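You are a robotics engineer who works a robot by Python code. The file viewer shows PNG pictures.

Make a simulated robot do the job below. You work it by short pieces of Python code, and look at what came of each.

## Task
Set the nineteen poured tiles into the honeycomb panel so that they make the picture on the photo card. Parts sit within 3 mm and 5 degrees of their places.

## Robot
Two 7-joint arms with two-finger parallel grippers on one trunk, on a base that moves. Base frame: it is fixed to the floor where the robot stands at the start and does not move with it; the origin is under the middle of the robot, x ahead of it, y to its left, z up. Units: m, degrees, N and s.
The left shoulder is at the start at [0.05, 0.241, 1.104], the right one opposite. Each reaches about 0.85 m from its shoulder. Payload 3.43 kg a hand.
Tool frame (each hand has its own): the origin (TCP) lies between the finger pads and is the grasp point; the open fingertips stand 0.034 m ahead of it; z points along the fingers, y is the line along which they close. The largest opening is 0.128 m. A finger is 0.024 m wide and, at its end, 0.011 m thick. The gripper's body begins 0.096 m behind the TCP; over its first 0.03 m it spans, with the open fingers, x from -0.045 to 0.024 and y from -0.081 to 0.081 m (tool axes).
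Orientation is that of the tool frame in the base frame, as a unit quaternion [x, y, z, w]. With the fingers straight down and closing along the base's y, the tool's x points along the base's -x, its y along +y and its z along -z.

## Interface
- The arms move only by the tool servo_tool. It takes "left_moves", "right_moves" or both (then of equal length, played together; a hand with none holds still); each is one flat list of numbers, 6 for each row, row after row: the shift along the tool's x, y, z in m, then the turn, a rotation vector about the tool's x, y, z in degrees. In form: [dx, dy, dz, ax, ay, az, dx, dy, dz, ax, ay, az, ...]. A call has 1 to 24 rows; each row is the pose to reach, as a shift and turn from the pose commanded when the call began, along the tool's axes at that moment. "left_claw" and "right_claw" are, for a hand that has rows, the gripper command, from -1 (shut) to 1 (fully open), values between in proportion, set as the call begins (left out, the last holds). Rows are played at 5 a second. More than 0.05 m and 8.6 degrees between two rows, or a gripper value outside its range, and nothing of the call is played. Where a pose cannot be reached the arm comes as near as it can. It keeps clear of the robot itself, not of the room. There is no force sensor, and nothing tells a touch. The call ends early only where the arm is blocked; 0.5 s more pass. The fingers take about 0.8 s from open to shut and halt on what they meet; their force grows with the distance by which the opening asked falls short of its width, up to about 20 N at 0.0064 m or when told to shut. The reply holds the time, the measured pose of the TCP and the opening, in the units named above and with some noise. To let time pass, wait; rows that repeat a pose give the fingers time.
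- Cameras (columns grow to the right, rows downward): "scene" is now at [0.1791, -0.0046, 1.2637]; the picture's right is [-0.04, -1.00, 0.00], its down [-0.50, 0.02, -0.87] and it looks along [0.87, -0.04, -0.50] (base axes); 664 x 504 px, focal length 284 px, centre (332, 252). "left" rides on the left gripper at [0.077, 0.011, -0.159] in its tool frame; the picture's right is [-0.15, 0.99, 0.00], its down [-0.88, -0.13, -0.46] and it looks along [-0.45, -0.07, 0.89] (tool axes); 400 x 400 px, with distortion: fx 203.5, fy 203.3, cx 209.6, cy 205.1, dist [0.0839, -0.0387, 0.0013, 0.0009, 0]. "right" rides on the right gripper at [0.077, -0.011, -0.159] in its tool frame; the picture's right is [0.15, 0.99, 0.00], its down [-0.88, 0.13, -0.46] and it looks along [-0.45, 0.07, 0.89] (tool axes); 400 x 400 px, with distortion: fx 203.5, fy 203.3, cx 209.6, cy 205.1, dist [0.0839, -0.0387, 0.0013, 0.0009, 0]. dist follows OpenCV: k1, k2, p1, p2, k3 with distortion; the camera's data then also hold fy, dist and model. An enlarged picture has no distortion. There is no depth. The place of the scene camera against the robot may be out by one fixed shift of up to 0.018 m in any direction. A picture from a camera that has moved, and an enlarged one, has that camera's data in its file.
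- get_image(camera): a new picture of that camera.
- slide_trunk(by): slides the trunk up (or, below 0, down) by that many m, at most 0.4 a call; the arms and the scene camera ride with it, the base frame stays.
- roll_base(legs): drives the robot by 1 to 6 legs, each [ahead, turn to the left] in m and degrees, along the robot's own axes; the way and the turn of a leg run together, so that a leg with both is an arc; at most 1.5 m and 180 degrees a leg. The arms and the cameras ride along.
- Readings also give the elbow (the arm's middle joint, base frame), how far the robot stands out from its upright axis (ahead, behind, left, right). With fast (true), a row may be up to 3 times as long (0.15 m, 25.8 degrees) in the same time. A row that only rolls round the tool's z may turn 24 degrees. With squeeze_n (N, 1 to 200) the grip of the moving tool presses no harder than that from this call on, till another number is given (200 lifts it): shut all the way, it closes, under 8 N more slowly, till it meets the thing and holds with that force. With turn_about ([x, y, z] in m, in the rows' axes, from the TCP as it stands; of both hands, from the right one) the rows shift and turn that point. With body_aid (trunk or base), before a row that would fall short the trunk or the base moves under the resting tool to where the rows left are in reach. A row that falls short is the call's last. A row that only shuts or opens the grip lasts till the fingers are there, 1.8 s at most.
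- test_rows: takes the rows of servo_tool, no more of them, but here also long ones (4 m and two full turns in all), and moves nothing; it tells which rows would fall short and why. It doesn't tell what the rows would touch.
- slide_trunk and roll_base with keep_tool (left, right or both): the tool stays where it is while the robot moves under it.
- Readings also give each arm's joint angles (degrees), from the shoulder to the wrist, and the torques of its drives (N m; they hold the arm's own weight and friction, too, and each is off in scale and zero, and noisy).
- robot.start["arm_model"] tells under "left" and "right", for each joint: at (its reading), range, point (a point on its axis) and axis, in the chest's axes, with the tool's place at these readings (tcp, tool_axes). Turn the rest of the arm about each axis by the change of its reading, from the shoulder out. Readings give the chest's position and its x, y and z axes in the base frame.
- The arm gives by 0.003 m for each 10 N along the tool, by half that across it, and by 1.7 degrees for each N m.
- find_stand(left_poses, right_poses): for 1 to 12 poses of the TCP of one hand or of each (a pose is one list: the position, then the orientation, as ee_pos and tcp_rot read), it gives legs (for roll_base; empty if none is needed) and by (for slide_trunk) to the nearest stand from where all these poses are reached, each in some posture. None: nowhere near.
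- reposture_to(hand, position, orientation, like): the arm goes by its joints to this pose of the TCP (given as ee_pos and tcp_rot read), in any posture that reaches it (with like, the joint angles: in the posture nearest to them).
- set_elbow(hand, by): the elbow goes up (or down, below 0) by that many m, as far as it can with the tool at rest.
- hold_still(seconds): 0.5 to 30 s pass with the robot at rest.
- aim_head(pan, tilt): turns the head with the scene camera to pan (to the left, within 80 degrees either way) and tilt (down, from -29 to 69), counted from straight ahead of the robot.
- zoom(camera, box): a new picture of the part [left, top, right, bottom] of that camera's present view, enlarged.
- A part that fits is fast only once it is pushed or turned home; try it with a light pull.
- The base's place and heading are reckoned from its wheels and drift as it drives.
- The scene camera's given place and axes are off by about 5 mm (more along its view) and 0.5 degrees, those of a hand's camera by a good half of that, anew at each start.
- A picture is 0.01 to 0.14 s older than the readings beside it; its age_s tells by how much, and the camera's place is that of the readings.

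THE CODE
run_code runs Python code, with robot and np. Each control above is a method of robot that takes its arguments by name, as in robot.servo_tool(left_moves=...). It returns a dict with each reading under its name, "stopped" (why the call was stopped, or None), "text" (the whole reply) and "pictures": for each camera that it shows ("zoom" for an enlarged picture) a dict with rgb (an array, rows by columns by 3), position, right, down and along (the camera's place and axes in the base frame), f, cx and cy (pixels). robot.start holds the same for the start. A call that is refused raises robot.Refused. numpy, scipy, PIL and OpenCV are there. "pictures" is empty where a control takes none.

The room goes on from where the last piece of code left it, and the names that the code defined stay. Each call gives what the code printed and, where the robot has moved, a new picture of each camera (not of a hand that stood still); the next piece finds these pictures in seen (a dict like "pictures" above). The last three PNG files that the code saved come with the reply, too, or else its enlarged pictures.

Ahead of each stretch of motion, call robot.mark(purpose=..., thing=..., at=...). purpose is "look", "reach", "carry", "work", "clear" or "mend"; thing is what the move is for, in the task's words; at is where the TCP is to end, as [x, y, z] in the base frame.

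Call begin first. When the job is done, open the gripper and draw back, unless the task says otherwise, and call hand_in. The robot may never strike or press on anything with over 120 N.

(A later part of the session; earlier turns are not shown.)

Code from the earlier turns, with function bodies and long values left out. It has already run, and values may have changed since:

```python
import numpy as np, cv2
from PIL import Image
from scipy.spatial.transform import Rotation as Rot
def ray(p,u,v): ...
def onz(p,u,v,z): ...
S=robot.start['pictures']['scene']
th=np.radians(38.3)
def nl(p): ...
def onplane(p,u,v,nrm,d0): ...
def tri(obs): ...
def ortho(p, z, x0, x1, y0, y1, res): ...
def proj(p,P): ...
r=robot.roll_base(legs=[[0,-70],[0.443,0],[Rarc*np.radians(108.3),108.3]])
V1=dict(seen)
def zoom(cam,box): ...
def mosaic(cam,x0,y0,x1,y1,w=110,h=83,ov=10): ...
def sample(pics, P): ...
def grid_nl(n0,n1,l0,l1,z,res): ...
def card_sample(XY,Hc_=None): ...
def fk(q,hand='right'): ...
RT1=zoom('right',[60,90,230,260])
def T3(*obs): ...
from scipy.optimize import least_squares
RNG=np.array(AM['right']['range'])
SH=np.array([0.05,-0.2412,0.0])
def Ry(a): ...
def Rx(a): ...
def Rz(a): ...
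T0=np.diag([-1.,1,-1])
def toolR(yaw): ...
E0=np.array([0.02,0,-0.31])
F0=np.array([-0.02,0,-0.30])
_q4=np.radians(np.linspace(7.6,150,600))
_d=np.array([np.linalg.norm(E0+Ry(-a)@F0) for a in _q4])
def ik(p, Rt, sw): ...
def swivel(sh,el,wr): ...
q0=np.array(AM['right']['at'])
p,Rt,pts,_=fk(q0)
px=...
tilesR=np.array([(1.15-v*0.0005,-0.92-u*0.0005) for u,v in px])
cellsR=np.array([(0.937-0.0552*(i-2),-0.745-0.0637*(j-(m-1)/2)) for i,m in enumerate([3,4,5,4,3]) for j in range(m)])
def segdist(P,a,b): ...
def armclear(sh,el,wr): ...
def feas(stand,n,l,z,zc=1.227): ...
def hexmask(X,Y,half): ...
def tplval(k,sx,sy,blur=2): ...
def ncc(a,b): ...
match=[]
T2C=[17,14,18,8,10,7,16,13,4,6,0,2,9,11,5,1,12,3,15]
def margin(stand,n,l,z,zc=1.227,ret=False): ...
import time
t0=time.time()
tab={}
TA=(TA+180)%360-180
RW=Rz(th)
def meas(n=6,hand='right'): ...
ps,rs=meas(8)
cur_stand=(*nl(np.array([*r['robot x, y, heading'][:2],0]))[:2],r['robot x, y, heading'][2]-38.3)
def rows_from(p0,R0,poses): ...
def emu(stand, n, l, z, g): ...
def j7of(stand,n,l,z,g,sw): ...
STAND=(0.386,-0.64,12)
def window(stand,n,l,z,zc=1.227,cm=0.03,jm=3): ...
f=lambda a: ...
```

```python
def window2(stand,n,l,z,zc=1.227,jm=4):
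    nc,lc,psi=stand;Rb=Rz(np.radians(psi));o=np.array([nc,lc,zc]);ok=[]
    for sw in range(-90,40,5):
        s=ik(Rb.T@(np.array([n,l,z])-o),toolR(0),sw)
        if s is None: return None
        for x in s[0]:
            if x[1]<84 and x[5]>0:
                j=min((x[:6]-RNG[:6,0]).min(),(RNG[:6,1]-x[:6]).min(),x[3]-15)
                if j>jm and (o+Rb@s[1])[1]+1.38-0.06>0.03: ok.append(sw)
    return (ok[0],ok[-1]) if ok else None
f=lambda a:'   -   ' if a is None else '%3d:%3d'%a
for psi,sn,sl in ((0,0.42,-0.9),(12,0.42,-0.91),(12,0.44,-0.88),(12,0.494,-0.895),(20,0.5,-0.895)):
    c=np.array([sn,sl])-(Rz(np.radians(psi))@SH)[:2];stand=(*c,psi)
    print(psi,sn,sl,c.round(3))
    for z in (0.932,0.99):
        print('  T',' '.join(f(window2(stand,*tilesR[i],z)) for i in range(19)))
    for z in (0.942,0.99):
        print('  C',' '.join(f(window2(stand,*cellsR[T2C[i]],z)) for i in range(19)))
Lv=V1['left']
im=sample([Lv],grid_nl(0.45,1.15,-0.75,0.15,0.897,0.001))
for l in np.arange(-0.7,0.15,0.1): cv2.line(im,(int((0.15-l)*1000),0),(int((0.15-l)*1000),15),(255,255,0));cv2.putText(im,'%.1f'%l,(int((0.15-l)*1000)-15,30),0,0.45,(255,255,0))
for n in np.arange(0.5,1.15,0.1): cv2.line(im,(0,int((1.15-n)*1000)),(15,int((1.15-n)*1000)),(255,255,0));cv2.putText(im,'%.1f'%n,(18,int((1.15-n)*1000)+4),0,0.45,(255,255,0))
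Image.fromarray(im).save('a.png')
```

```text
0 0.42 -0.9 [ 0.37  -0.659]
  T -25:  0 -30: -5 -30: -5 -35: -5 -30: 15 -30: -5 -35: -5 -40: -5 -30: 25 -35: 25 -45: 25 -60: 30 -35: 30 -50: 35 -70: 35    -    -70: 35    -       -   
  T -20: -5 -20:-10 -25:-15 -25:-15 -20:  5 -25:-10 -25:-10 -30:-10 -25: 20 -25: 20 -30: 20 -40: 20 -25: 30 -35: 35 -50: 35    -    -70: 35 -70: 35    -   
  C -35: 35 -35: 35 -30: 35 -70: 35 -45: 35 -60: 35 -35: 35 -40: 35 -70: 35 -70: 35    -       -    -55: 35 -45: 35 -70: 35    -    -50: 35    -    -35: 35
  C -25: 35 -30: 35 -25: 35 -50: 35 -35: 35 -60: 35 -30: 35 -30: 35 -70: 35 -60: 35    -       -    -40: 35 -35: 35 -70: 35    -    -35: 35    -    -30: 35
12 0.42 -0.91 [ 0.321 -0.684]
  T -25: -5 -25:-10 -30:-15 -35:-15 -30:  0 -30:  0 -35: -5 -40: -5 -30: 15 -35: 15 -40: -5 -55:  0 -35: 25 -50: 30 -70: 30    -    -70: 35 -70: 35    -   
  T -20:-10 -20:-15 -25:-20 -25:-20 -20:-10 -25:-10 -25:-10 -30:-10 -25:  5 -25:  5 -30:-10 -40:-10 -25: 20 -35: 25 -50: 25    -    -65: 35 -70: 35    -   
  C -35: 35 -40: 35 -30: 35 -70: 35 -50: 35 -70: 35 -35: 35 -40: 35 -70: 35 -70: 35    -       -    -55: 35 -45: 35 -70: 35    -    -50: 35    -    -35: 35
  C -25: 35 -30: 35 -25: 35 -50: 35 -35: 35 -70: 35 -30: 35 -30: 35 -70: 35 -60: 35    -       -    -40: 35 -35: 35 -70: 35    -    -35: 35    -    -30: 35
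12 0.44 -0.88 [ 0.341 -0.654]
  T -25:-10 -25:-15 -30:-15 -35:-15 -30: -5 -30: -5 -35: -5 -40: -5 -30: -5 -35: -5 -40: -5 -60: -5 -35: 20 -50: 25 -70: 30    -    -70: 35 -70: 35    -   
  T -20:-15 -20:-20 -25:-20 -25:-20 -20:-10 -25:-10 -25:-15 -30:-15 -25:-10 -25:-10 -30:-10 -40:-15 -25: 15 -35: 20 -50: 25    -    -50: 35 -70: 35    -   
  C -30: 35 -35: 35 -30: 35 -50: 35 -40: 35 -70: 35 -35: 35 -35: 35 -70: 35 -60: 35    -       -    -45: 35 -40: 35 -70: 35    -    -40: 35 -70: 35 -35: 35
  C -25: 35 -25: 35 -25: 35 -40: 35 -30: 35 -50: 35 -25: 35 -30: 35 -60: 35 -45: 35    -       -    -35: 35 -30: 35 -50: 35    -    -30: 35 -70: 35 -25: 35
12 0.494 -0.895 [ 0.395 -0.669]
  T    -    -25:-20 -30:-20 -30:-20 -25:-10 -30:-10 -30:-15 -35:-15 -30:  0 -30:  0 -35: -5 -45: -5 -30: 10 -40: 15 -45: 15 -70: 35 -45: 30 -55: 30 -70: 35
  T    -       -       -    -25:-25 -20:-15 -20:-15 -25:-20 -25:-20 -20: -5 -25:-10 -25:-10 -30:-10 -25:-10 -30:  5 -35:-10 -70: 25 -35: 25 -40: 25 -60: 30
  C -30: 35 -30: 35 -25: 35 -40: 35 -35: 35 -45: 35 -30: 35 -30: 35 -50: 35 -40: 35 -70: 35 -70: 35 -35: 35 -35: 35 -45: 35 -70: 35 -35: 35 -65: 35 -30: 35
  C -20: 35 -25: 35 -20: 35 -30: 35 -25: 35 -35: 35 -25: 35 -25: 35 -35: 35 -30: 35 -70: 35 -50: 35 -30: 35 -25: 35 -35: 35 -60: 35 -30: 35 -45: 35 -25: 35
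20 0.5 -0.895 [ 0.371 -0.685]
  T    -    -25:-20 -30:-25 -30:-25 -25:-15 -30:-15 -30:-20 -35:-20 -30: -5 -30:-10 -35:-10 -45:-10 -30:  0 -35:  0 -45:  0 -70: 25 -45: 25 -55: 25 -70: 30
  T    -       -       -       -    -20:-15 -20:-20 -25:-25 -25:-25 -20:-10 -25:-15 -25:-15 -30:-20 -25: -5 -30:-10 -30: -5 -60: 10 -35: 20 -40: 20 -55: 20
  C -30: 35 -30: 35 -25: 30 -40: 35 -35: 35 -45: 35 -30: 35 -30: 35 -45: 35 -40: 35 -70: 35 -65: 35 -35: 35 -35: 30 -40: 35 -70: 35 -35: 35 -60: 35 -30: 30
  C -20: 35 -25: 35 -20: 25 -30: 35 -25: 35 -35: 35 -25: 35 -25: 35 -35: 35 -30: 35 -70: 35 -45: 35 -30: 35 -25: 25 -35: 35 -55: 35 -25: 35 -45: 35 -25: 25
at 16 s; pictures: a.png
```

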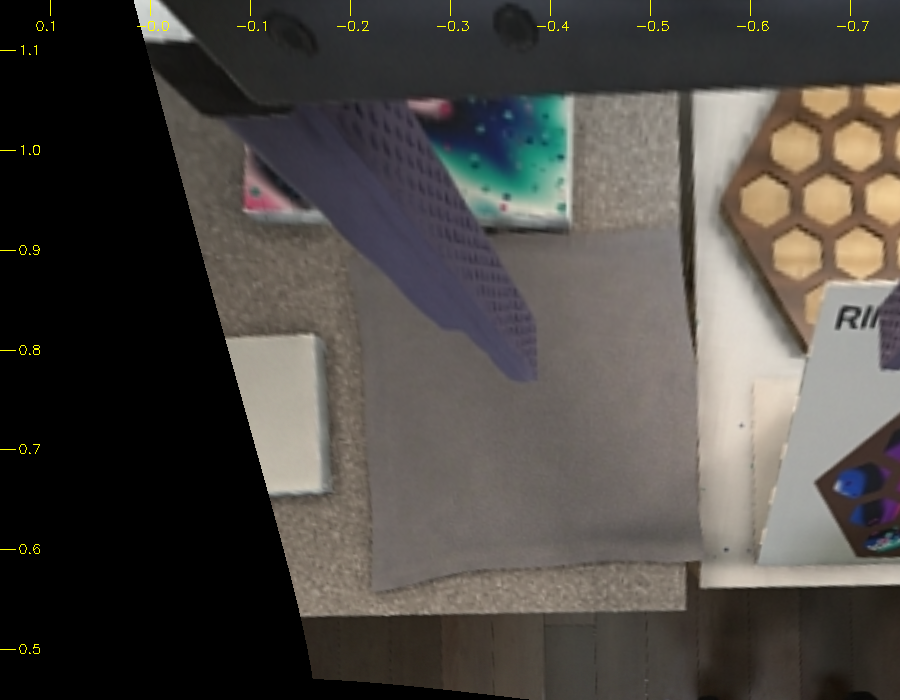

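```python
def ik_j1(pc,Rt,q1):
    # chest frame, joint 1 given; elbow on the right side
    w=pc-Rt[:,2]*0.236-SH;d=np.linalg.norm(w)
    if d>_d[0] or d<_d[-1]: return None
    q4=np.interp(-d,-_d,_q4);w0=E0+Ry(-q4)@F0
    v=Ry(np.radians(q1))@w    # = Rx(-q2) Rz(-q3) w0
    c=v[0]/w0[0]
    if abs(c)>1: return None
    q3=-np.arccos(c);u=Rz(-q3)@w0
    q2=-(np.arctan2(v[2],v[1])-np.arctan2(u[2],u[1]));q2=(q2+np.pi/2)%(2*np.pi)-np.pi/2
    Rs=Ry(-np.radians(q1))@Rx(-q2)@Rz(-q3)
    c=Rot.from_matrix((Rs@Ry(-q4)).T@Rt@T0.T).as_euler('ZYZ',degrees=True);wr=lambda x:(x+180)%360-180
    return np.array([q1,*np.degrees([q2,q3,q4]),wr(-c[0]+180),c[1],wr(-c[2]+180)]),SH+Rs@E0,SH+w
print(ik_j1(p if False else fk(q0)[0],fk(q0)[1],q0[0]))
def at(stand,n,l,z,g,q1,zc=1.227):
    nc,lc,psi=stand;Rb=Rz(np.radians(psi));o=np.array([nc,lc,zc])
    s=ik_j1(Rb.T@(np.array([n,l,z])-o),Rb.T@toolR(g),q1)
    if s is None: return None
    x=s[0];c,wl=armclear(o+Rb@SH,o+Rb@s[1],o+Rb@s[2])
    return x,min((x[:6]-RNG[:6,0]).min(),(RNG[:6,1]-x[:6]).min()),c,wl
def win3(stand,n,l,z):
    ok=[]
    for q1 in range(50,160,2):
        s=at(stand,n,l,z,0,q1)
        if s is not None and s[1]>2 and s[2]>0.025 and s[3]>0.03: ok.append(q1)
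    return (ok[0],ok[-1]) if ok else None
for psi,sn,sl in ((0,0.44,-0.87),(10,0.44,-0.86),(10,0.44,-0.90),(12,0.494,-0.885),(20,0.505,-0.885)):
    c=np.array([sn,sl])-(Rz(np.radians(psi))@SH)[:2];stand=(*c,psi)
    print(psi,sn,sl,c.round(3))
    for z in (0.932,0.98):
        print('  T',' '.join(f(win3(stand,*tilesR[i],z)) for i in range(19)))
    for z in (0.942,0.98):
        print('  C',' '.join(f(win3(stand,*cellsR[T2C[i]],z)) for i in range(19)))
```

```text
(array([ 133.96  ,   36.4397,  -91.7479,   86.1773,  -54.0462,  115.1665, -122.4713]), array([ 0.2385, -0.4093,  0.1809]), array([ 0.3953, -0.1934,  0.3195]))
0 0.44 -0.87 [ 0.39  -0.629]
  T  50:144  50:152  50:154  50:158  50:132  50:136  50:138  50:134  50:126  50:124  50:122  50:114  50:120  50:112  52:106    -     62:104  72: 94    -   
  T  50:152  50:146  50:146  50:154  50:142  50:146  50:150  50:144  50:134  50:132  50:130  50:122  50:126  54:120  58:114    -     68:108  74:102    -   
  C  98:124  96:118 104:122  94:112  94:114  94:108  96:124  94:118  94:104  94:106    -       -     94:112  88:114  94:106    -     94:118  94: 98  96:118
  C  94:130  92:124  94:128  94:116  90:118  94:112  92:130  92:124  94:108  92:110    -       -     92:118  84:118  94:110    -     94:122  94:102  88:124
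10 0.44 -0.86 [ 0.349 -0.631]
  T  50:144  50:142  50:144  50:152  50:144  50:158  50:158  50:158  50:132  50:130  50:130  50:120  50:124  50:116  50:108    -     62:104  74: 94    -   
  T  50:136  50:134  50:134  50:140  50:156  50:156  50:158  50:158  50:140  50:140  50:140  50:132  50:130  50:122  52:116    -     66:110  76:100    -   
  C 100:122  96:118 108:122  94:110  94:114  94:108  96:122  94:118  94:104  94:106    -       -     94:112  88:114  94:106    -     94:116  94: 98  98:120
  C  94:128  92:124  96:128  94:114  92:118  94:112  94:126  94:122  94:108  92:112    -       -     92:116  84:120  94:110    -     94:120  94:104  88:124
10 0.44 -0.9 [ 0.349 -0.671]
  T  50:146  50:144  50:144  50:148  50:136  50:150  50:158  50:158  50:128  50:130  50:132  50:128  50:122  50:116  50:114    -     56:106  62:100    -   
  T  50:142  50:136  50:134  50:136  50:148  50:158  50:156  50:158  50:138  50:138  50:142  50:138  50:130  50:124  50:122    -     62:112  66:106    -   
  C  98:122  94:118 102:122  94:108  90:112  94:104  94:120  94:116  94:100  92:106    -       -     94:112  78:114  94:104    -     94:114    -     92:118
  C  92:128  90:122  92:128  94:114  88:118  94:108  92:126  92:122  94:106  90:110    -       -     92:116  76:118  94:108    -     94:120  94: 98  84:124
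12 0.494 -0.885 [ 0.395 -0.659]
  T    -     50:132  50:134  50:138  50:148  50:146  50:148  50:156  50:140  50:146  50:158  50:158  50:130  50:126  50:126  50:106  50:114  50:112  54:104
  T    -     50:124  50:124  50:128  50:144  50:138  50:138  50:144  50:152  50:158  50:158  50:158  50:138  50:136  50:136  54:116  50:122  50:120  58:112
  C  90:124  84:122  98:124  94:116  78:118  94:112  94:124  94:122  94:110  84:114  94:100  94:106  92:118  50:120  94:112  94:104  94:120  94:108  74:122
  C  86:132  80:128  86:132  94:120  78:124  94:118  94:132  92:126  94:114  84:118  94:104  94:110  92:122  54:124  92:116  94:108  94:126  94:112  68:128
20 0.505 -0.885 [ 0.376 -0.675]
  T    -     50:108  50:108  50:132  50:140  50:138  50:138  50:144  50:154  50:156  50:156  50:158  50:140  50:140  50:146  50:116  50:120  50:118  50:112
  T    -     50:120  50:120  50:122  50:132  50:128  50:128  50:132  50:148  50:148  50:146  50:152  50:150  50:150  50:158  50:130  50:128  50:126  50:122
  C  88:124  76:122  96:126  94:116  76:120  94:114  94:124  94:122  94:112  84:116  94:102  96:108  94:118  50:122  94:114  96:106  94:120  94:108  60:124
  C  84:130  76:128  82:132  94:120  76:124  94:118  94:130  92:126  94:116  82:120  94:106  94:112  92:122  50:128  92:118  94:110  94:124  94:112  56:130
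at 16 s; pictures: none, as the robot has not moved
```

```python
def stand_of(r):
    x,y,h=r['robot x, y, heading'];return (*nl(np.array([x,y,0]))[:2],h-38.3)
def show(r):
    print('t',r['time'],'stopped',r['stopped'],'stand',np.round(stand_of(r),3),'chest z',r['chest position'][2])
    Rm=RW.T@Rot.from_quat(r['right_tcp_rot']).as_matrix()@T0.T
    print(' R tcp',nl(np.array(r['right_ee_pos'])),'rot',Rot.from_matrix(Rm).as_euler('ZYX',degrees=True).round(1),'w',r['right_grip_width'])
    print(' q',r['right_joint angles'],'elbow',nl(np.array(r['right_elbow'])))
    ex=[k for k in r if k not in robot.start]
    for k in ex: print(' !',k,r[k])
tgt=np.array([0.341,-0.67]);d=tgt-np.array(cur_stand[:2]);ch=np.linalg.norm(d);dirn=np.degrees(np.arctan2(d[1],d[0]))
half=dirn-12;legs=[[0,dirn+half-cur_stand[2]],[ch*np.radians(half)/np.sin(np.radians(half)),-2*half]]
print(legs)
robot.mark(purpose='reach',thing='shelf with the tiles and the honeycomb panel',at=(RW@np.array([0.768,-0.777,1.31])).tolist())
r=robot.roll_base(legs=[[float(a),float(b)] for a,b in legs]);show(r)
r=robot.aim_head(pan=-35,tilt=42);show(r)
```

```text
[[0, np.float64(57.96284339560207)], [np.float64(0.22587054989813393), np.float64(-47.262843395602076)]]
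t 24.8 stopped stopped in leg 2: the robot was blocked (the scanner: something stands in the base's way); the commanded pose is now the measured one stand [ 0.276 -0.7   24.8  ] chest z 1.2273
 R tcp [ 0.7195 -0.7068  1.3118] rot [24.9 -0.2  0. ] w 0.1279
 q [133.8, 36.3, -91.4, 85.9, -54.2, 115.4, -122.5] elbow [ 0.6699 -0.9688  1.4079]
 ! stopped in leg 2 the robot was blocked (the scanner: something stands in the base's way); the commanded pose is now the measured one
t 26.1 stopped None stand [ 0.276 -0.7   24.8  ] chest z 1.2273
 R tcp [ 0.7195 -0.7068  1.3118] rot [24.9 -0.2  0. ] w 0.1279
 q [133.8, 36.3, -91.4, 85.9, -54.2, 115.4, -122.5] elbow [ 0.6699 -0.9688  1.4079]
at 26 s; pictures: scene, right, left
```

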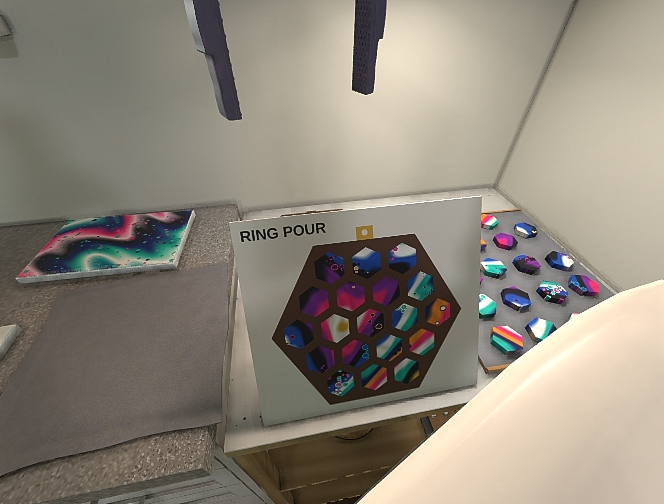

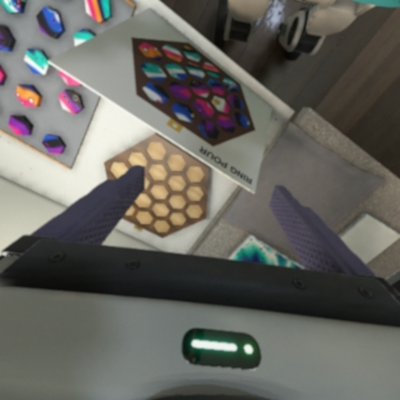

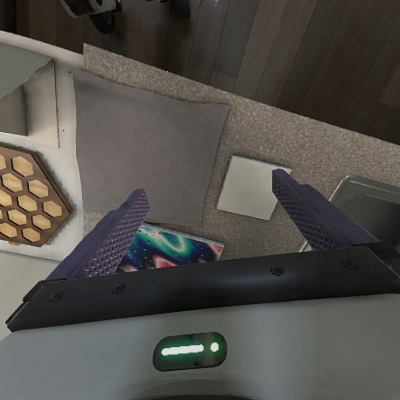

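```python
print(r['text'])
V2=dict(seen)
RP2=zoom('right',[90,115,230,255])
RB2=zoom('right',[190,0,400,160])
LP2=zoom('left',[0,130,130,260])
LB2=zoom('left',[0,0,200,110])
im=Image.new('RGB',(1600,1600))
for k,p_ in enumerate((RP2,RB2,LP2,LB2)):
    a=Image.fromarray(p_['rgb']);print(a.size);im.paste(a.resize((a.size[0]*2,a.size[1]*2),Image.LANCZOS),(800*(k%2),800*(k//2)))
im.save('a.png')
```

```text
time: 26.1
left_ee_pos: [0.6583, 0.1957, 1.2529]
left_tcp_rot: [-0.525, 0.851, -0.001, 0.0]
left_grip_width: 0.128
left_joint angles: [119.7, 33.9, -90.5, 67.0, -72.6, 114.0, -143.2]
left_joint torques: [12.76, -0.5, 4.54, -1.48, -0.15, -0.04, 0.14]
left_elbow: [0.4229, 0.0572, 1.3594]
right_ee_pos: [1.0027, -0.1088, 1.3118]
right_tcp_rot: [-0.524, 0.852, 0.001, 0.001]
right_grip_width: 0.1279
right_joint angles: [133.8, 36.3, -91.4, 85.9, -54.2, 115.4, -122.5]
right_joint torques: [14.44, -1.53, 3.52, -3.29, -0.1, 0.06, -0.05]
right_elbow: [1.1262, -0.3451, 1.4079]
trunk travel left (down, up): [-0.399, 0.002]
robot x, y, heading: [0.6504, -0.3779, 63.1]
stands out: [0.56, 0.28, 0.459, 0.472]
chest position: [0.6521, -0.3761, 1.2273]
chest axes: [[0.4503, 0.8929, 0.0], [-0.8929, 0.4503, 0.0], [0.0, 0.0, 1.0]]
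head pan, tilt: [-35.0, 42.1]
(400, 400)
(400, 400)
(400, 400)
(400, 400)
at 26 s; pictures: a.png
```

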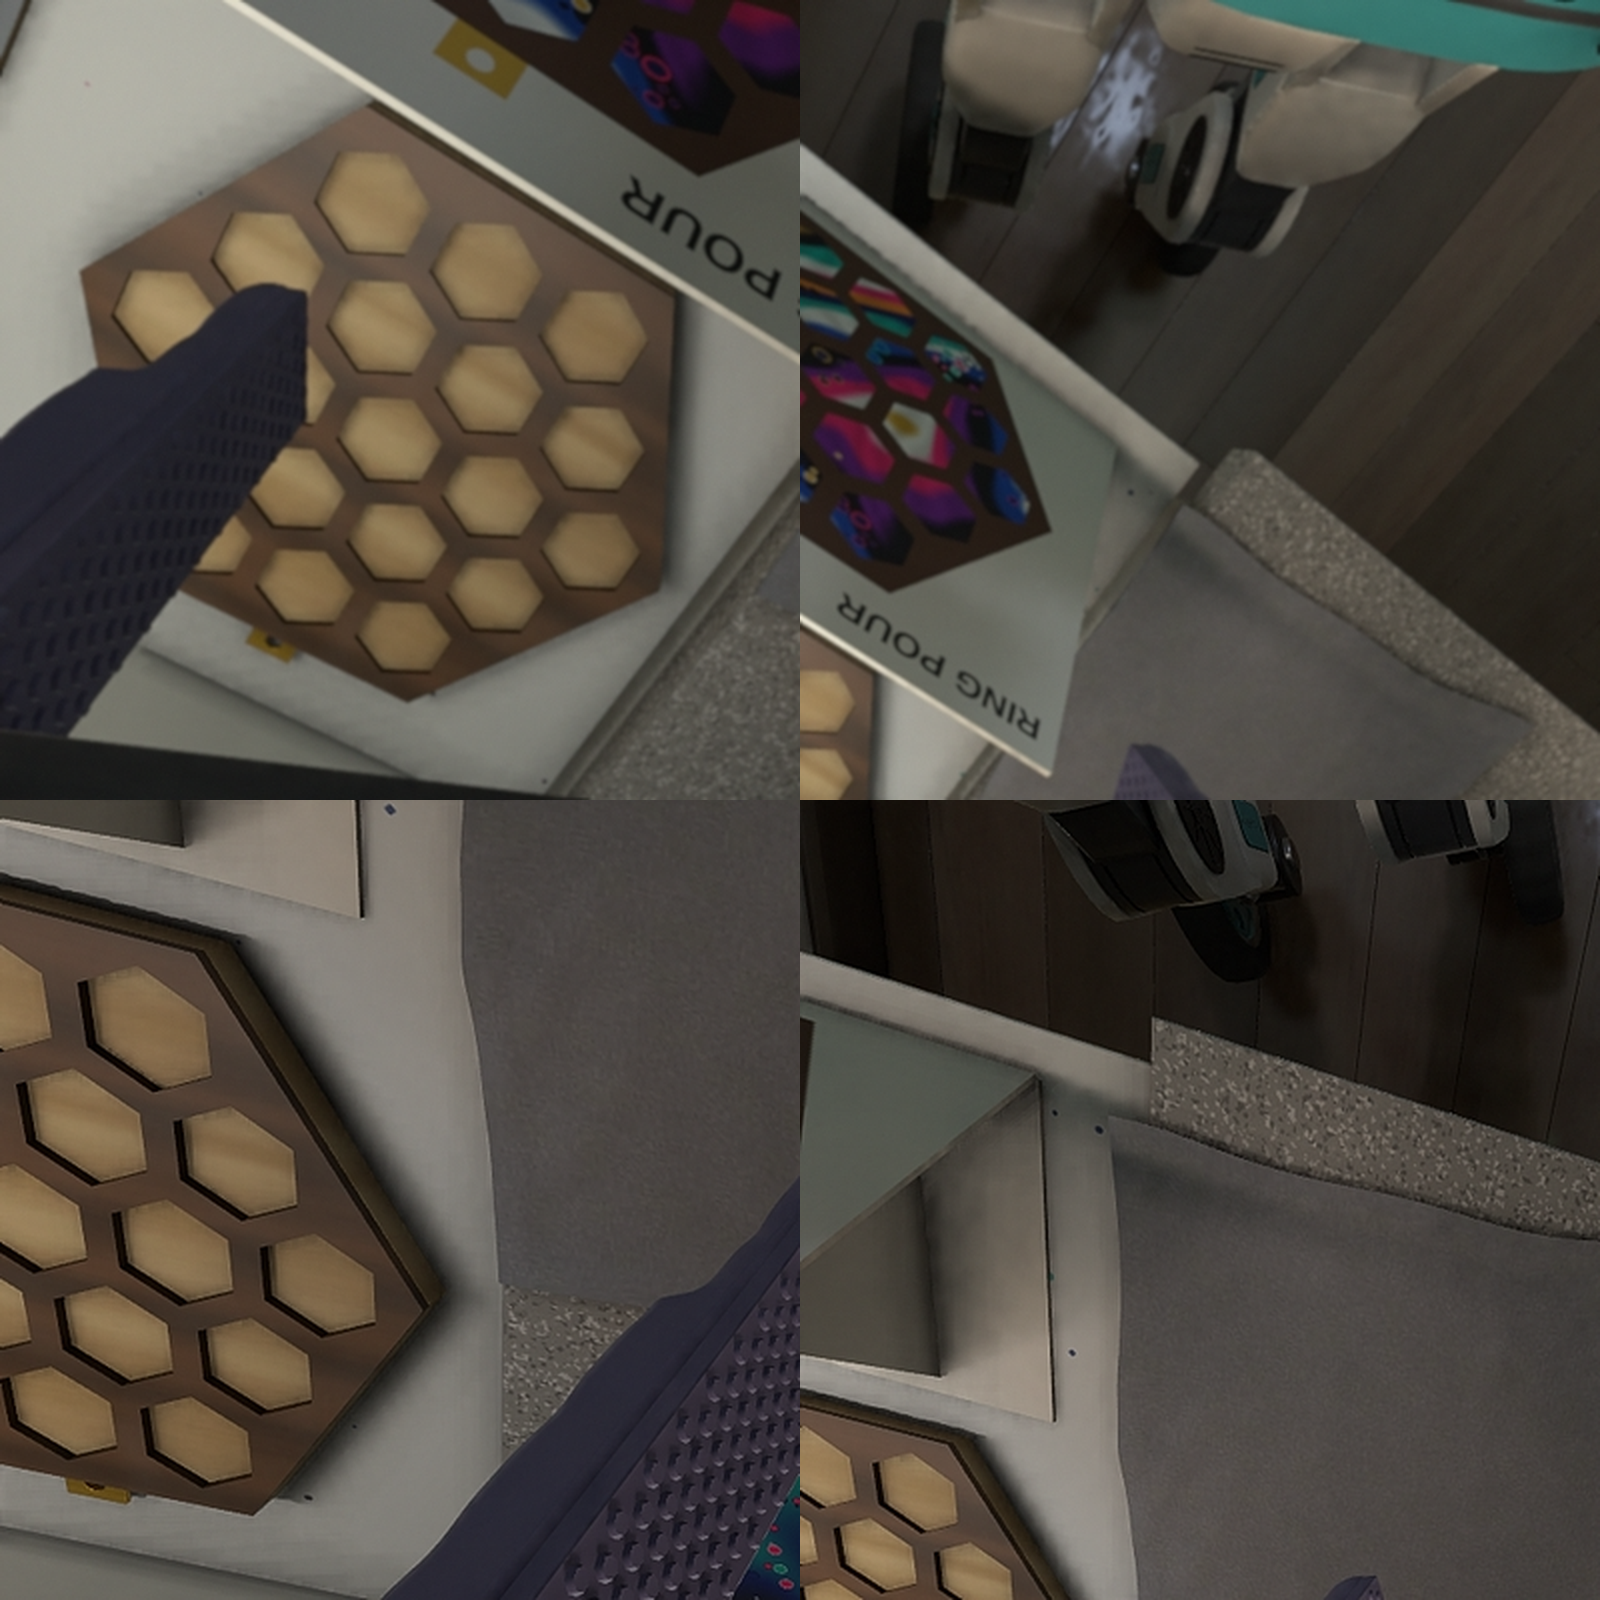

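```python
from scipy.ndimage import map_coordinates, gaussian_filter, gaussian_filter1d
def room(p):
    # picture with its camera data in the room frame (n,l,z)
    q=dict(p)
    for k in ('position','right','down','along'): q[k]=RW.T@np.array(p[k])
    M=np.c_[q['right'],q['down'],q['along']];U,_,Vt=np.linalg.svd(M);M=U@Vt
    q['right'],q['down'],q['along']=M.T
    return q
CELL=np.array([((2-i)*np.sqrt(3)/2,-(j-(m-1)/2)) for i,m in enumerate([3,4,5,4,3]) for j in range(m)])  # (n,l) in pitches
HN=np.array([(np.cos(a),np.sin(a)) for a in np.radians(30+60*np.arange(6))])   # flat normals
HT=np.c_[-HN[:,1],HN[:,0]]
def pan_pts(x,loc,dz):
    # x: n,l,z,yaw(deg)
    c,s=np.cos(np.radians(x[3])),np.sin(np.radians(x[3]))
    return np.c_[x[0]+c*loc[:,0]-s*loc[:,1],x[1]+s*loc[:,0]+c*loc[:,1],x[2]+dz]
def pocket_model(x,G,idx,campos,off=0.0):
    # idx rows: cell, side, t ; G: pitch, width, depth
    loc=CELL[idx[:,0].astype(int)]*G[0]+HN[idx[:,1].astype(int)]*(G[1]/2+off)+HT[idx[:,1].astype(int)]*(idx[:,2:3]*G[1]/np.sqrt(3))
    P=pan_pts(x,loc,np.zeros(len(loc)))
    nrm=HN[idx[:,1].astype(int)]@Rz(np.radians(x[3]))[:2,:2].T
    far=((P[:,:2]-campos[:2])*nrm).sum(1)>0
    P[far,2]-=G[2]
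    return P,far
def pidx(cells,ts=(-0.25,-0.125,0,0.125,0.25)):
    return np.array([(c,s,t) for c in cells for s in range(6) for t in ts])
def find_edges(p,uv,nv,rng,chan=None,sig=1.0):
    im=p['rgb'].astype(np.float32);g=im[...,1] if chan is None else chan
    ts=np.arange(-rng-4,rng+4.01,0.25);tv=np.c_[-nv[:,1],nv[:,0]]
    prof=0
    for w in (-1.5,0,1.5):
        Q=uv[:,None]+nv[:,None]*ts[None,:,None]+tv[:,None]*w-0.5
        prof=prof+map_coordinates(g,[Q[...,1],Q[...,0]],order=1,mode='nearest')/3
    d=-gaussian_filter1d(prof,sig*4,axis=1,order=1)*4
    d[:,:16]=0;d[:,-16:]=0
    k=d.argmax(1);i=np.arange(len(k));kk=np.clip(k,1,len(ts)-2)
    a,b,c=d[i,kk-1],d[i,kk],d[i,kk+1];t=ts[kk]+0.25*np.clip((a-c)/(2*(a-2*b+c)-1e-9),-1,1)
    return t,b,(k>16)&(k<len(ts)-17)
def colat(p,uv):
    return np.stack([map_coordinates(p['rgb'][...,c].astype(np.float32),[uv[:,1]-.5,uv[:,0]-.5],order=1,mode='constant') for c in range(3)],1)
def pocket_obs(p,x,G,cells,rng_mm):
    idx=pidx(cells);cp=np.array(p['position'])
    P,far=pocket_model(x,G,idx,cp);uv=proj(p,P)
    # image normal of each edge
    i2=idx.copy();i2[:,2]+=0.05;tv=proj(p,pocket_model(x,G,i2,cp)[0])-uv;tv/=np.linalg.norm(tv,axis=1)[:,None]
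    nv=np.c_[-tv[:,1],tv[:,0]];o=proj(p,pocket_model(x,G,idx,cp,0.001)[0])-uv;sc=(o*nv).sum(1);nv*=np.sign(sc)[:,None];sc=np.abs(sc)
    H,W=p['rgb'].shape[:2];ok=(uv[:,0]>8)&(uv[:,0]<W-8)&(uv[:,1]>8)&(uv[:,1]<H-8)
    if ok.sum()==0: return None
    t,st,good=find_edges(p,uv,nv,max(2,rng_mm*np.median(sc[ok])))
    e=uv+nv*t[:,None];ci=colat(p,e-nv*np.maximum(3,1.2*sc)[:,None]);co=colat(p,e+nv*np.maximum(3,1.2*sc)[:,None])
    wood=(ci[:,0]>ci[:,1]*1.06)&(ci[:,0]<ci[:,1]*1.5)&(ci[:,1]>ci[:,2]*1.2)&(ci[:,1]<ci[:,2]*2.3)&(ci[:,1]>35)
    dark=(co[:,0]>=co[:,2]*1.1)&(co[:,1]<ci[:,1]*0.85)
    ok&=good&wood&dark&(st>2)
    return dict(idx=idx[ok],e=e[ok],nv=nv[ok],sc=sc[ok],far=far[ok])
def pocket_res(p,o,x,G):
    return ((proj(p,pocket_model(x,G,o['idx'],np.array(p['position']))[0])-o['e'])*o['nv']).sum(1)/o['sc']
def drawfit(p,x,G,o=None,s=2):
    im=cv2.resize(p['rgb'],None,fx=s,fy=s,interpolation=cv2.INTER_CUBIC)
    for c in range(19):
        v=CELL[c]*G[0]+np.array([(np.cos(a),np.sin(a)) for a in np.radians(60*np.arange(6))])*G[1]/np.sqrt(3)
        uv=proj(p,pan_pts(x,v,np.zeros(6)))*s-.5
        if np.abs(uv).max()<5000: cv2.polylines(im,[(uv*16).astype(np.int32)],True,(0,255,0),1,cv2.LINE_AA,4)
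    if o is not None:
        for e in o['e']*s: cv2.circle(im,(int(e[0]),int(e[1])),1,(255,0,0),-1)
    return im
Rp,Lp=room(RP2),room(LP2)
for a,b in [((408,700),(252,1514-800)),((661,586),(426,1307-800)),((677,296),(202,951-800))]:
    print(tri([(Rp,a[0]/2,a[1]/2),(Lp,b[0]/2,b[1]/2)]))
Rb_,Lb_=room(RB2),room(LB2)
print('shelf FL',tri([(Rb_,(1199-800)/2,465/2),(Lb_,(1151-800)/2,(1064-800)/2)]),'counter',tri([(Rb_,(1252-800)/2,449/2),(Lb_,(1153-800)/2,(1016-800)/2)]))
print('card BL',tri([(Rb_,(1115-800)/2,452/2),(Lb_,(1036-800)/2,(1074-800)/2)]))
print([onz(Rp,u/2,v/2,0.905) for u,v in [(408,700),(661,586),(677,296),(371,106),(80,270)]])
```

```text
[ 1.0952 -0.6539  0.898 ]
[ 0.9465 -0.5702  0.897 ]
[ 0.8004 -0.6555  0.8979]
shelf FL [ 0.5616 -0.5492  0.8812] counter [ 0.5404 -0.5359  0.9064]
card BL [ 0.5855 -0.6041  0.8875]
[array([ 1.086 , -0.6561,  0.905 ]), array([ 0.9391, -0.5739,  0.905 ]), array([ 0.7952, -0.6576,  0.905 ]), array([ 0.7974, -0.824 ,  0.905 ]), array([ 0.9443, -0.9085,  0.905 ])]
at 26 s; pictures: none, as the robot has not moved
```

```python
xp=np.array([0.948,-0.741,0.898,-0.5]);G=np.array([0.0625,0.051,0.005])
def fit_panel(pics,x,G,cells=range(19),free=(0,1,2,3),gfree=(),rngs=(4,2,1.2),verbose=True):
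    x=np.array(x,float);G=np.array(G,float);free=list(free);gfree=list(gfree)
    for rg in rngs:
        obs=[pocket_obs(p,x,G,cells,rg) for p in pics]
        def unpack(v):
            a=x.copy();a[free]+=v[:len(free)]*np.array([1e-3,1e-3,1e-3,0.3])[free];b=G.copy();b[gfree]+=v[len(free):]*1e-3;return a,b
        fn=lambda v:np.concatenate([pocket_res(p,o,*unpack(v)) for p,o in zip(pics,obs) if o is not None and len(o['idx'])])
        s=least_squares(fn,np.zeros(len(free)+len(gfree)),loss='cauchy',f_scale=rg/6)
        x,G=unpack(s.x)
    if verbose: print(x,G*1000,'n',len(s.fun),'mad mm',np.median(np.abs(s.fun)).round(3))
    return x,G,obs
xr,Gr,o1=fit_panel([Rp],xp,G,free=(0,1,3),gfree=(0,1,2))
xl,Gl,o2=fit_panel([Lp],xp,G,free=(0,1,3),gfree=(0,1,2))
Image.fromarray(np.hstack([drawfit(Rp,xr,Gr,o1[0]),drawfit(Lp,xl,Gl,o2[0])])).save('a.png')
```

```text
[ 0.9466 -0.7405  0.898   0.5345] [62.1912 47.8547  3.3118] n 454 mad mm 0.11
[ 0.9543 -0.7411  0.898   0.7883] [62.2556 48.3808  4.4962] n 298 mad mm 0.059
at 26 s; pictures: a.png
```

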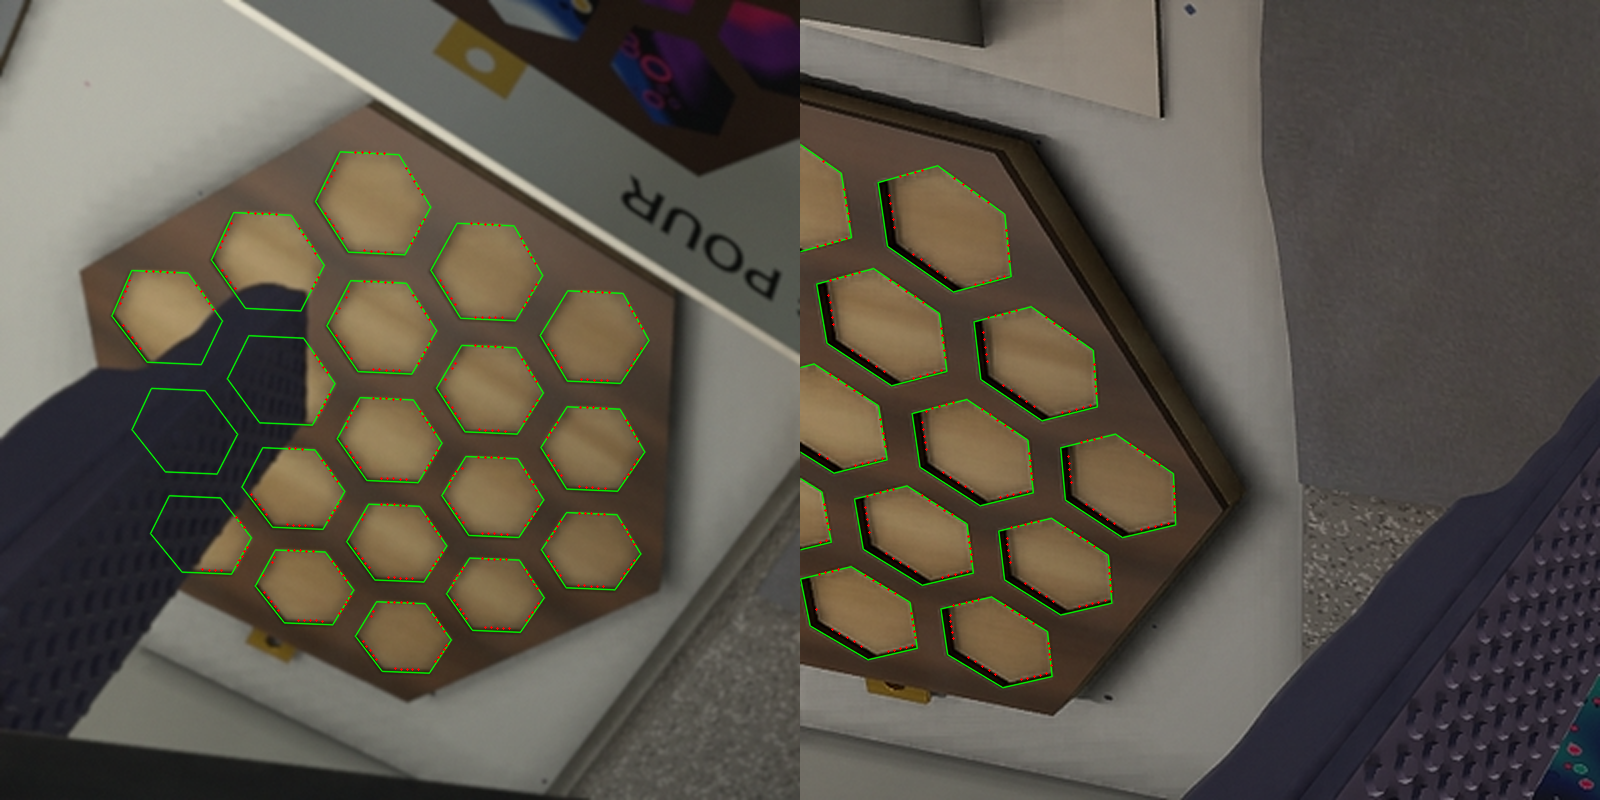

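```python
Rt1=room(RT1)
print([ (i,(onz(Rt1,u/3,v/3,0.905)[:2]-tilesR[i]).round(4)) for i,(u,v) in {0:(897,487),1:(705,463),2:(492,423),3:(275,378),4:(880,662),8:(833,812),9:(671,822),13:(657,977),14:(480,945)}.items()])
tilesR=tilesR+np.array([0.004,0.002])
cellsR=pan_pts(np.array([0.948,-0.741,0.9,0.5]),CELL*0.062,np.zeros(19))[:,:2]
CA,CB=np.array([0.732,-0.603,1.15]),np.array([0.732,-0.945,1.15])
def best4(stand,n,l,z,ret=False):
    b=(-9,None,None)
    for q1 in range(60,140,3):
        s=at(stand,n,l,z,0,q1)
        if s is None: continue
        m=min(s[1]/12,(s[0][3]-15)/20,s[2]/0.06,s[3]/0.06)
        if m>b[0]: b=(m,q1,s)
    return b if ret else b[0]
for lc in (-0.66,-0.70,-0.74,-0.78):
    for psi in (15,25,35,45,55,65):
        stand=(0.276,lc,psi)
        mt=np.array([min(best4(stand,*tilesR[i],0.93),best4(stand,*tilesR[i],0.975)) for i in range(19)]);mc=np.array([best4(stand,*cellsR[T2C[i]],0.938) for i in range(19)])
        print(lc,psi,' '.join('  -  ' if min(a,b)<0 else '%3.1f%s '%(min(a,b),'t' if a<b else 'c') for a,b in zip(mt,mc)))
```

```text
[(0, array([-0.0095,  0.0086])), (1, array([-0.0113,  0.0079])), (2, array([-0.0105,  0.008 ])), (3, array([-0.0122,  0.0091])), (4, array([-0.0116,  0.0097])), (8, array([-0.0101,  0.0067])), (9, array([-0.0148,  0.0083])), (13, array([-0.0143,  0.0088])), (14, array([-0.0148,  0.0106]))]
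-0.66 15 0.7c  0.9c  0.6c  0.4c  0.8c    -   0.7c  0.8c    -     -     -     -   0.6c  0.7c    -     -     -     -     -  
-0.66 25 0.7c  0.9c  0.6c  0.9c  0.8t  0.8c  0.8c  1.0c  0.6c  0.7c    -     -   1.0c  0.8c  0.7c    -   0.7t    -     -  
-0.66 35 0.2t  0.1t  0.3t  0.8t  0.8t  1.1c  0.8c  1.0c  0.9c  0.9c    -   0.3c  1.1c  0.7c  0.9c    -   1.0t  0.0t    -  
-0.66 45   -     -     -   0.1t  0.1t  0.2t  0.5t  0.7c  0.9c  0.6c  0.6c  0.7c  0.8c  0.5c  0.8c    -   0.9t  0.4t    -  
-0.66 55   -     -     -     -     -     -     -   0.6c  0.1t  0.5t  0.7c    -   0.6c  0.8c  0.4c    -   0.3c  0.1t    -  
-0.66 65   -     -     -     -     -     -     -   0.5t    -     -   0.3c    -   0.1t  1.1c    -     -   0.9c    -     -  
-0.7 15 0.7c  0.8c  0.7c    -   0.6c    -   0.7c  0.8c    -     -     -     -   0.5c  0.7c    -     -     -     -     -  
-0.7 25 0.7t  1.0c  0.7c  0.9c  0.8t  0.5c  0.8c  1.0c    -   0.7c    -     -   0.9c  1.0c  0.6c    -   1.0c    -     -  
-0.7 35 0.5t  0.2t  0.1t  0.5t  0.8t  1.0c  0.9c  1.1c  0.9c  0.9c    -   0.3c  1.1c  0.9c  1.0c    -   1.2c  0.6c    -  
-0.7 45   -     -     -     -   0.3t  0.1t  0.3t  0.8t  0.9c  0.8c  0.5c  0.7c  0.9c  0.6c  0.8c    -   1.1c  0.9c    -  
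-0.7 55   -     -     -     -     -     -     -   0.3t  0.1t  0.4t  0.7t  0.5c  0.4c  0.9c  0.3c    -   0.6c  0.8c    -  
-0.7 65   -     -     -     -     -     -     -   0.3t    -     -   0.3t  0.4t  0.0t  0.9t  0.8c    -   0.7c  0.3c    -  
-0.74 15 0.7c  0.8c  0.7c    -   0.6c    -   0.6c  0.7c    -     -     -     -   0.2c  0.8c    -     -   0.2t    -     -  
-0.74 25 0.4t  1.0c  0.7c  0.7c  0.8t    -   0.8c  1.0c    -   0.6c    -     -   0.9c  1.0c  0.3c    -   0.9c    -     -  
-0.74 35 0.2t  0.3t  0.1t  0.3t  0.8t  0.8c  0.9c  1.1c  0.8c  1.0c    -     -   1.1c  1.1c  0.9c    -   1.1c  0.3c  0.2t 
-0.74 45   -     -     -     -   0.5t  0.2t  0.2t  0.5t  0.9c  0.9c  0.2c  0.7c  1.0c  0.9c  0.9c  0.3t  1.1c  0.8c  0.6t 
-0.74 55   -     -     -     -     -     -     -     -   0.2t  0.4t  0.5t  0.6c  0.5c  1.0c  0.6c    -   0.8c  0.8c  0.2t 
-0.74 65   -     -     -     -     -     -     -     -     -     -     -   0.5c  0.1t  0.7t  0.7c    -   0.4c  0.5c    -  
-0.78 15 0.5t  0.3t  0.4t    -   0.4c    -   0.3t  0.3t    -     -     -     -     -   0.7c    -     -     -     -     -  
-0.78 25 0.2t  0.8t  0.8t  0.3c  0.8t    -   0.8t  0.8t    -   0.6c    -     -   0.8c  1.1c    -     -   0.7c    -   0.3t 
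-0.78 35   -   0.6t  0.1t  0.1t  0.8t  0.6c  0.9c  1.2c  0.6c  1.0c    -     -   1.1c  1.2c  0.8c    -   1.1c    -   1.1c 
-0.78 45   -     -     -     -   0.8t  0.4t  0.2t  0.4t  0.8c  1.0c    -   0.6c  1.0c  1.2c  0.9c  0.5c  1.1c  0.7c  0.9c 
-0.78 55   -     -     -     -     -     -     -     -   0.4t  0.4t  0.4t  0.6t  0.7c  1.2c  0.7c  0.7c  0.9c  0.8c  0.9c 
-0.78 65   -     -     -     -     -     -     -     -     -     -     -   0.2t  0.2t  0.7t  0.5c    -   0.5c  0.7c  0.8t
at 26 s; pictures: none, as the robot has not moved
```

```python
FA=zoom('right',[105,150,172,217]);FB=zoom('right',[255,170,322,237])
tp=np.array(r['right_ee_pos']);tR=Rot.from_quat(r['right_tcp_rot']).as_matrix()
camR=tR.T@np.c_[FA['right'],FA['down'],FA['along']];camP=tR.T@(np.array(FA['position'])-tp);print(camP,camR)
def drawfing(p,tp,tR,w,s=2):
    im=cv2.resize(np.clip(p['rgb']*1.8,0,255).astype(np.uint8),None,fx=s,fy=s,interpolation=cv2.INTER_CUBIC)
    for sg in (-1,1):
        pts=np.array([(0.012,sg*w/2,0),(0.012,sg*w/2,0.034),(-0.012,sg*w/2,0.034),(-0.012,sg*w/2,0)])
        cv2.polylines(im,[((proj(p,tp+pts@tR.T)*s-.5)*16).astype(np.int32)],False,(0,255,0),1,cv2.LINE_AA,4)
        pts=np.array([(0.012,sg*w/2,0.034),(0.012,sg*(w/2+.011),0.034),(0.012,sg*(w/2+.011),0.0)])
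        cv2.polylines(im,[((proj(p,tp+pts@tR.T)*s-.5)*16).astype(np.int32)],False,(0,255,0),1,cv2.LINE_AA,4)
    return im
Image.fromarray(np.hstack([drawfing(p_,tp,tR,0.1279) for p_ in (FA,FB)])).save('a.png')
```

```text
[ 0.0772 -0.0116 -0.1587] [[ 0.1463 -0.8817 -0.4485]
 [ 0.9892  0.1299  0.067 ]
 [-0.0009 -0.4535  0.8912]]
at 26 s; pictures: a.png
```

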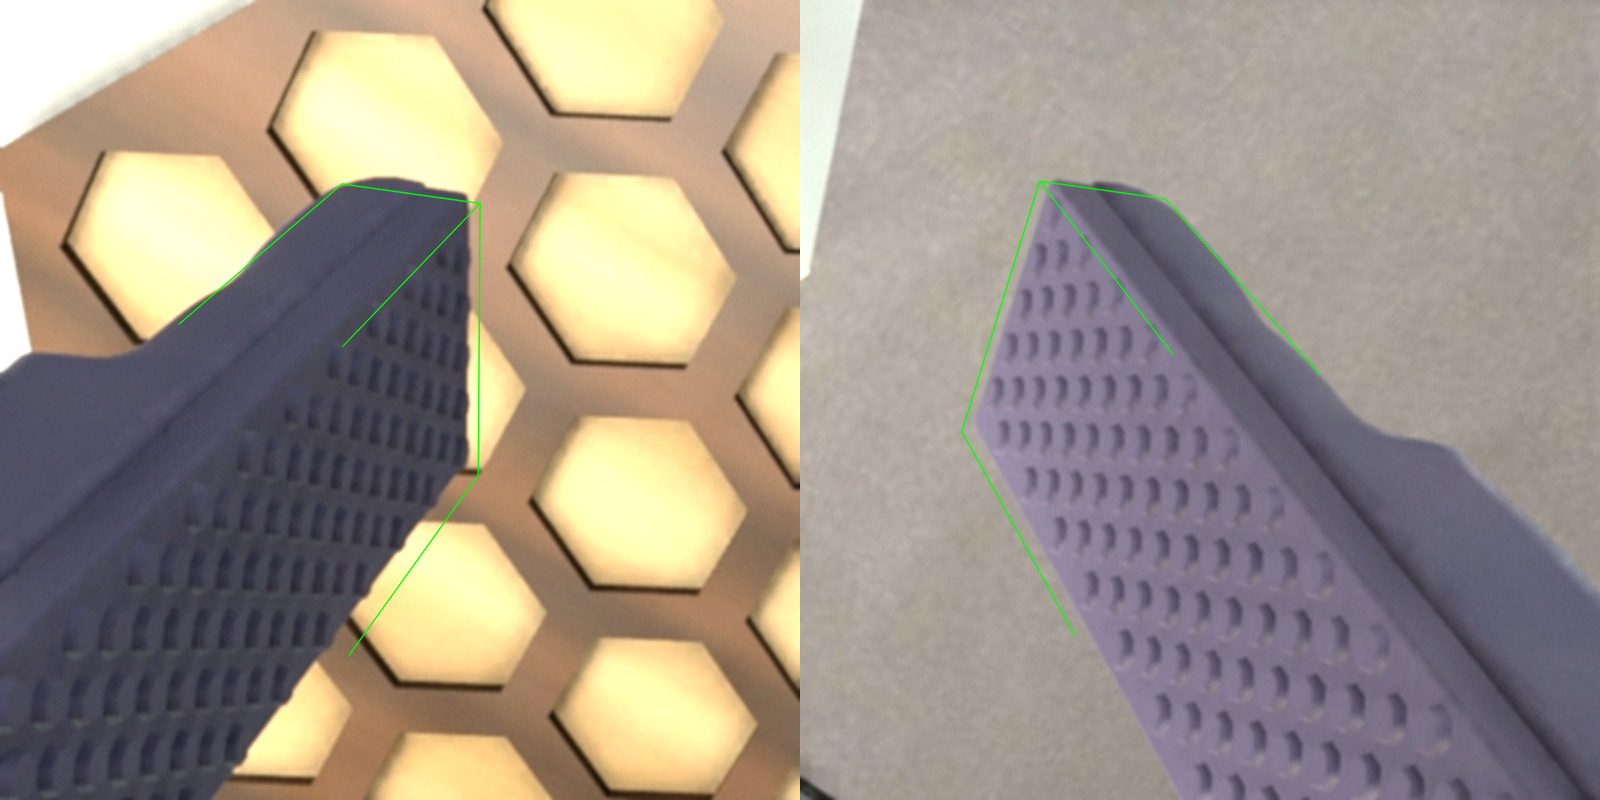

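```python
tilesR=np.array([(1.15-v*0.0005,-0.92-u*0.0005) for u,v in px])+np.array([-0.006,0.007])
STAND=stand_of(r);ZC=1.227
def boxpts(x0,x1,y0,y1,z0,z1,st=0.015):
    f=lambda a,b:np.linspace(a,b,int(np.ceil((b-a)/st))+1)
    P=np.stack(np.meshgrid(f(x0,x1),f(y0,y1),f(z0,z1)),-1).reshape(-1,3)
    return P[(np.isclose(P,[x0,y0,z0])|np.isclose(P,[x1,y1,z1])).any(1)]
_a=np.radians(np.arange(0,360,20))
GP=np.vstack([boxpts(-0.046,0.03,-0.088,0.088,-0.165,-0.096),boxpts(0.03,0.11,-0.04,0.025,-0.205,-0.135),boxpts(-0.012,0.012,-0.05,0.05,-0.096,0.034),
   *[np.c_[0.048*np.cos(_a),0.048*np.sin(_a),np.full(18,z)] for z in np.arange(-0.28,-0.16,0.015)]])
CARD=dict(n=0.0,l=0.0)
def seg2(P,a,b):
    a=np.array(a);b=np.array(b);t=np.clip(((P-a)@(b-a))/((b-a)@(b-a)),0,1);return np.linalg.norm(P-a-t[:,None]*(b-a),axis=1)
def carddist(P):
    Q=P[:,[0,2]]-[CARD['n'],0];l=P[:,1]-CARD['l']
    d1=np.hypot(seg2(Q,(0.585,0.885),(0.732,1.15)),np.maximum(0,np.abs(l+0.774)-0.171))
    d2=np.hypot(seg2(Q,(0.768,0.885),(0.685,1.06)),np.maximum(0,np.abs(l+0.774)-0.105))
    return np.minimum(d1,d2)
def handclear(p,Rt):
    P=p+GP@Rt.T;return carddist(P).min(),P[:,1].min()+1.378
def to_chest(p,Rt,stand=None):
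    stand=STAND if stand is None else stand
    Rb=Rz(np.radians(stand[2]));o=np.array([stand[0],stand[1],ZC]);return Rb.T@(p-o),Rb.T@Rt
def armclear_q(q,stand=None):
    stand=STAND if stand is None else stand
    Rb=Rz(np.radians(stand[2]));o=np.array([stand[0],stand[1],ZC]);pts=fk(q)[2]@Rb.T+o
    return armclear(pts[1],pts[3],pts[5])
def simik(q,poses,W=np.ones(7),sub=4):
    q=np.array(q,float);out=[];p0,R0,_,_=fk(q)
    for p,Rt in poses:
        p1,R1=to_chest(p,Rt);rv=Rot.from_matrix(R1@R0.T).as_rotvec()
        for s in list(np.arange(1,sub+1)/sub)+[1]:
            pt=p0+(p1-p0)*s;Rtt=Rot.from_rotvec(rv*s).as_matrix()@R0
            pc,Rc,pts,ax=fk(q);J=np.vstack([np.cross(ax,pc-pts).T,ax.T])
            e=np.r_[pt-pc,Rot.from_matrix(Rtt@Rc.T).as_rotvec()];Jw=J*W
            q=q+np.degrees(W*(Jw.T@np.linalg.solve(Jw@Jw.T+1e-6*np.eye(6),e)))
        p0,R0=p1,R1;out.append(q.copy())
    return np.array(out)
def bez(ctrl,m=200):
    # quadratic B-spline through the end points, rounding the corners
    from scipy.interpolate import BSpline
    ctrl=np.array(ctrl,float);k=min(2,len(ctrl)-1);t=np.r_[[0]*k,np.linspace(0,1,len(ctrl)-k+1),[1]*k]
    return BSpline(t,ctrl,k)(np.linspace(0,1,m))
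def path(ctrl,vmax=0.04,wmax=8.3,ease=True,nmin=1):
    # ctrl rows: n,l,z,yaw
    C=bez(ctrl,400);dS=np.maximum(np.linalg.norm(np.diff(C[:,:3],axis=0),axis=1)/vmax,np.abs(np.diff(C[:,3]))/wmax);Sx=np.r_[0,np.cumsum(dS)]
    for ramp in ([0.45,0.8],[0.6],[]) if ease else ([],):
        n=max(nmin,int(np.ceil(Sx[-1]+2*(len(ramp)-sum(ramp)))))
        if n<=24: break
    w=np.ones(n)
    for i,x in enumerate(ramp):
        if i<n: w[i]=min(w[i],x);w[-1-i]=min(w[-1-i],x)
    s=np.cumsum(w)/w.sum()*Sx[-1]
    return np.array([np.interp(s,Sx,C[:,k]) for k in range(4)]).T
def poses_of(P): return [(x[:3].copy(),toolR(x[3])) for x in P]
def report(q,P):
    Q=simik(q,poses_of(P));hc=np.array([handclear(*x) for x in poses_of(P)]);ac=np.array([armclear_q(x) for x in Q])
    print('rows',len(P),'hand-card %.3f hand-wall %.3f arm-card %.3f elbow-wall %.3f'%(*hc.min(0),*ac.min(0)),'jmargin',np.minimum(Q-RNG[:,0],RNG[:,1]-Q).min(0).round(0),'q end',Q[-1].round(0))
    return Q
for i in range(19):
    a=at(STAND,*tilesR[i],0.93,0,102);b=at(STAND,*cellsR[T2C[i]],0.938,0,102)
    if a is None or b is None: print(i,'-');continue
    s=''
    for k in range(6):
        gp=TA[i]+60*k;ja=(a[0][6]-gp+180)%360-180;jb=(b[0][6]-60*k+180)%360-180
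        ca=min(handclear(np.r_[tilesR[i],z],toolR(gp))[0] for z in (0.93,0.97));cb=min(handclear(np.r_[cellsR[T2C[i]],z],toolR(60*k))[0] for z in (0.935,0.965))
        s+=' |%4d %4d %2d %2d'%(ja,jb,min(99,ca*1000),min(99,cb*1000))
    print('%2d>%2d'%(i,T2C[i]),s)
```

```text
0>17  | 132 -112 41  2 |  72 -172  0 24 |  12  127  0 17 | -47   67  8 60 |-107    7  3 17 |-167  -52 10 19
 1>14  |-149 -124 72 52 | 150  175 83 74 |  90  115 86 66 |  30   55 72 99 | -29   -4 49 66 | -89  -64 66 73
 2>18  |-120 -117 99  3 | 179 -177 99 25 | 119  122 99 18 |  59   62 99 61 |   0    2 99 18 | -60  -57 99 20
 3> 8  | 115 -137 99 99 |  55  162 99 99 |  -4  102 99 99 | -64   42 99 99 |-124  -17 99 99 | 175  -77 99 99
 4>10  |-107 -138 12 99 |-167  161  1 99 | 132  101 36 99 |  72   41  2 99 |  12  -18  1 99 | -47  -78  0 99
5 -
 6>16  |  64 -109 99  2 |   4 -169 99 24 | -55  130 99 17 |-115   70 99 60 |-175   10 99 17 | 124  -49 99 19
 7>13  | -22 -122 99 52 | -82  177 99 73 |-142  117 99 65 | 157   57 99 99 |  97   -2 99 65 |  37  -62 99 72
8 -
 9> 6  | -94 -159 74 99 |-154  140 97 99 | 145   80 86 99 |  85   20 99 99 |  25  -39 86 99 | -34  -99 94 99
10 -
11 -
12> 9  | -61 -136 64 99 |-121  163 33 99 | 178  103 53 99 | 118   43 51 99 |  58  -16 96 99 |  -1  -76 48 99
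13>11  |  71 -143 99 99 |  11  156 99 99 | -48   96 99 99 |-108   36 99 99 |-168  -23 99 99 | 131  -83 99 99
14 -
15 -
16>12  |  70 -121 99 51 |  10  178 99 73 | -49  118 99 65 |-109   58 99 99 |-169   -1 99 65 | 130  -61 99 73
17 -
18 -
at 26 s; pictures: none, as the robot has not moved
```

```python
s0=robot.start
def drawbox(im,p,tp,tR,b,s,col):
    x0,x1,y0,y1,z0,z1=b;V=np.array([(x,y,z) for x in (x0,x1) for y in (y0,y1) for z in (z0,z1)]);uv=proj(p,tp+V@tR.T)*s
    for i in range(8):
        for j in (1,2,4):
            if i&j==0: cv2.line(im,tuple(np.clip(uv[i],-9000,9000).astype(int).tolist()),tuple(np.clip(uv[i|j],-9000,9000).astype(int).tolist()),col,1,cv2.LINE_AA)
pad=150
Sp=dict(S);Sp['cx']=S['cx']+pad;Sp['cy']=S['cy']+pad
im=cv2.resize(cv2.copyMakeBorder(S['rgb'],pad,0,pad,0,0),None,fx=3,fy=3,interpolation=cv2.INTER_CUBIC)
tpL=np.array(s0['left_ee_pos']);tRL=Rot.from_quat(s0['left_tcp_rot']).as_matrix()
drawbox(im,Sp,tpL,tRL,(-0.045,0.024,-0.081,0.081,-0.126,-0.096),3,(0,255,0))
drawbox(im,Sp,tpL,tRL,(0.06,0.095,-0.01,0.032,-0.18,-0.15),3,(255,0,0))
drawbox(im,Sp,tpL,tRL,(-0.012,0.012,-0.075,-0.064,-0.0,0.034),3,(255,255,0))
drawbox(im,Sp,tpL,tRL,(-0.012,0.012,0.064,0.075,-0.0,0.034),3,(255,255,0))
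Image.fromarray(im[250:1250,250:1250]).save('a.png')
```

```text
at 26 s; pictures: a.png
```

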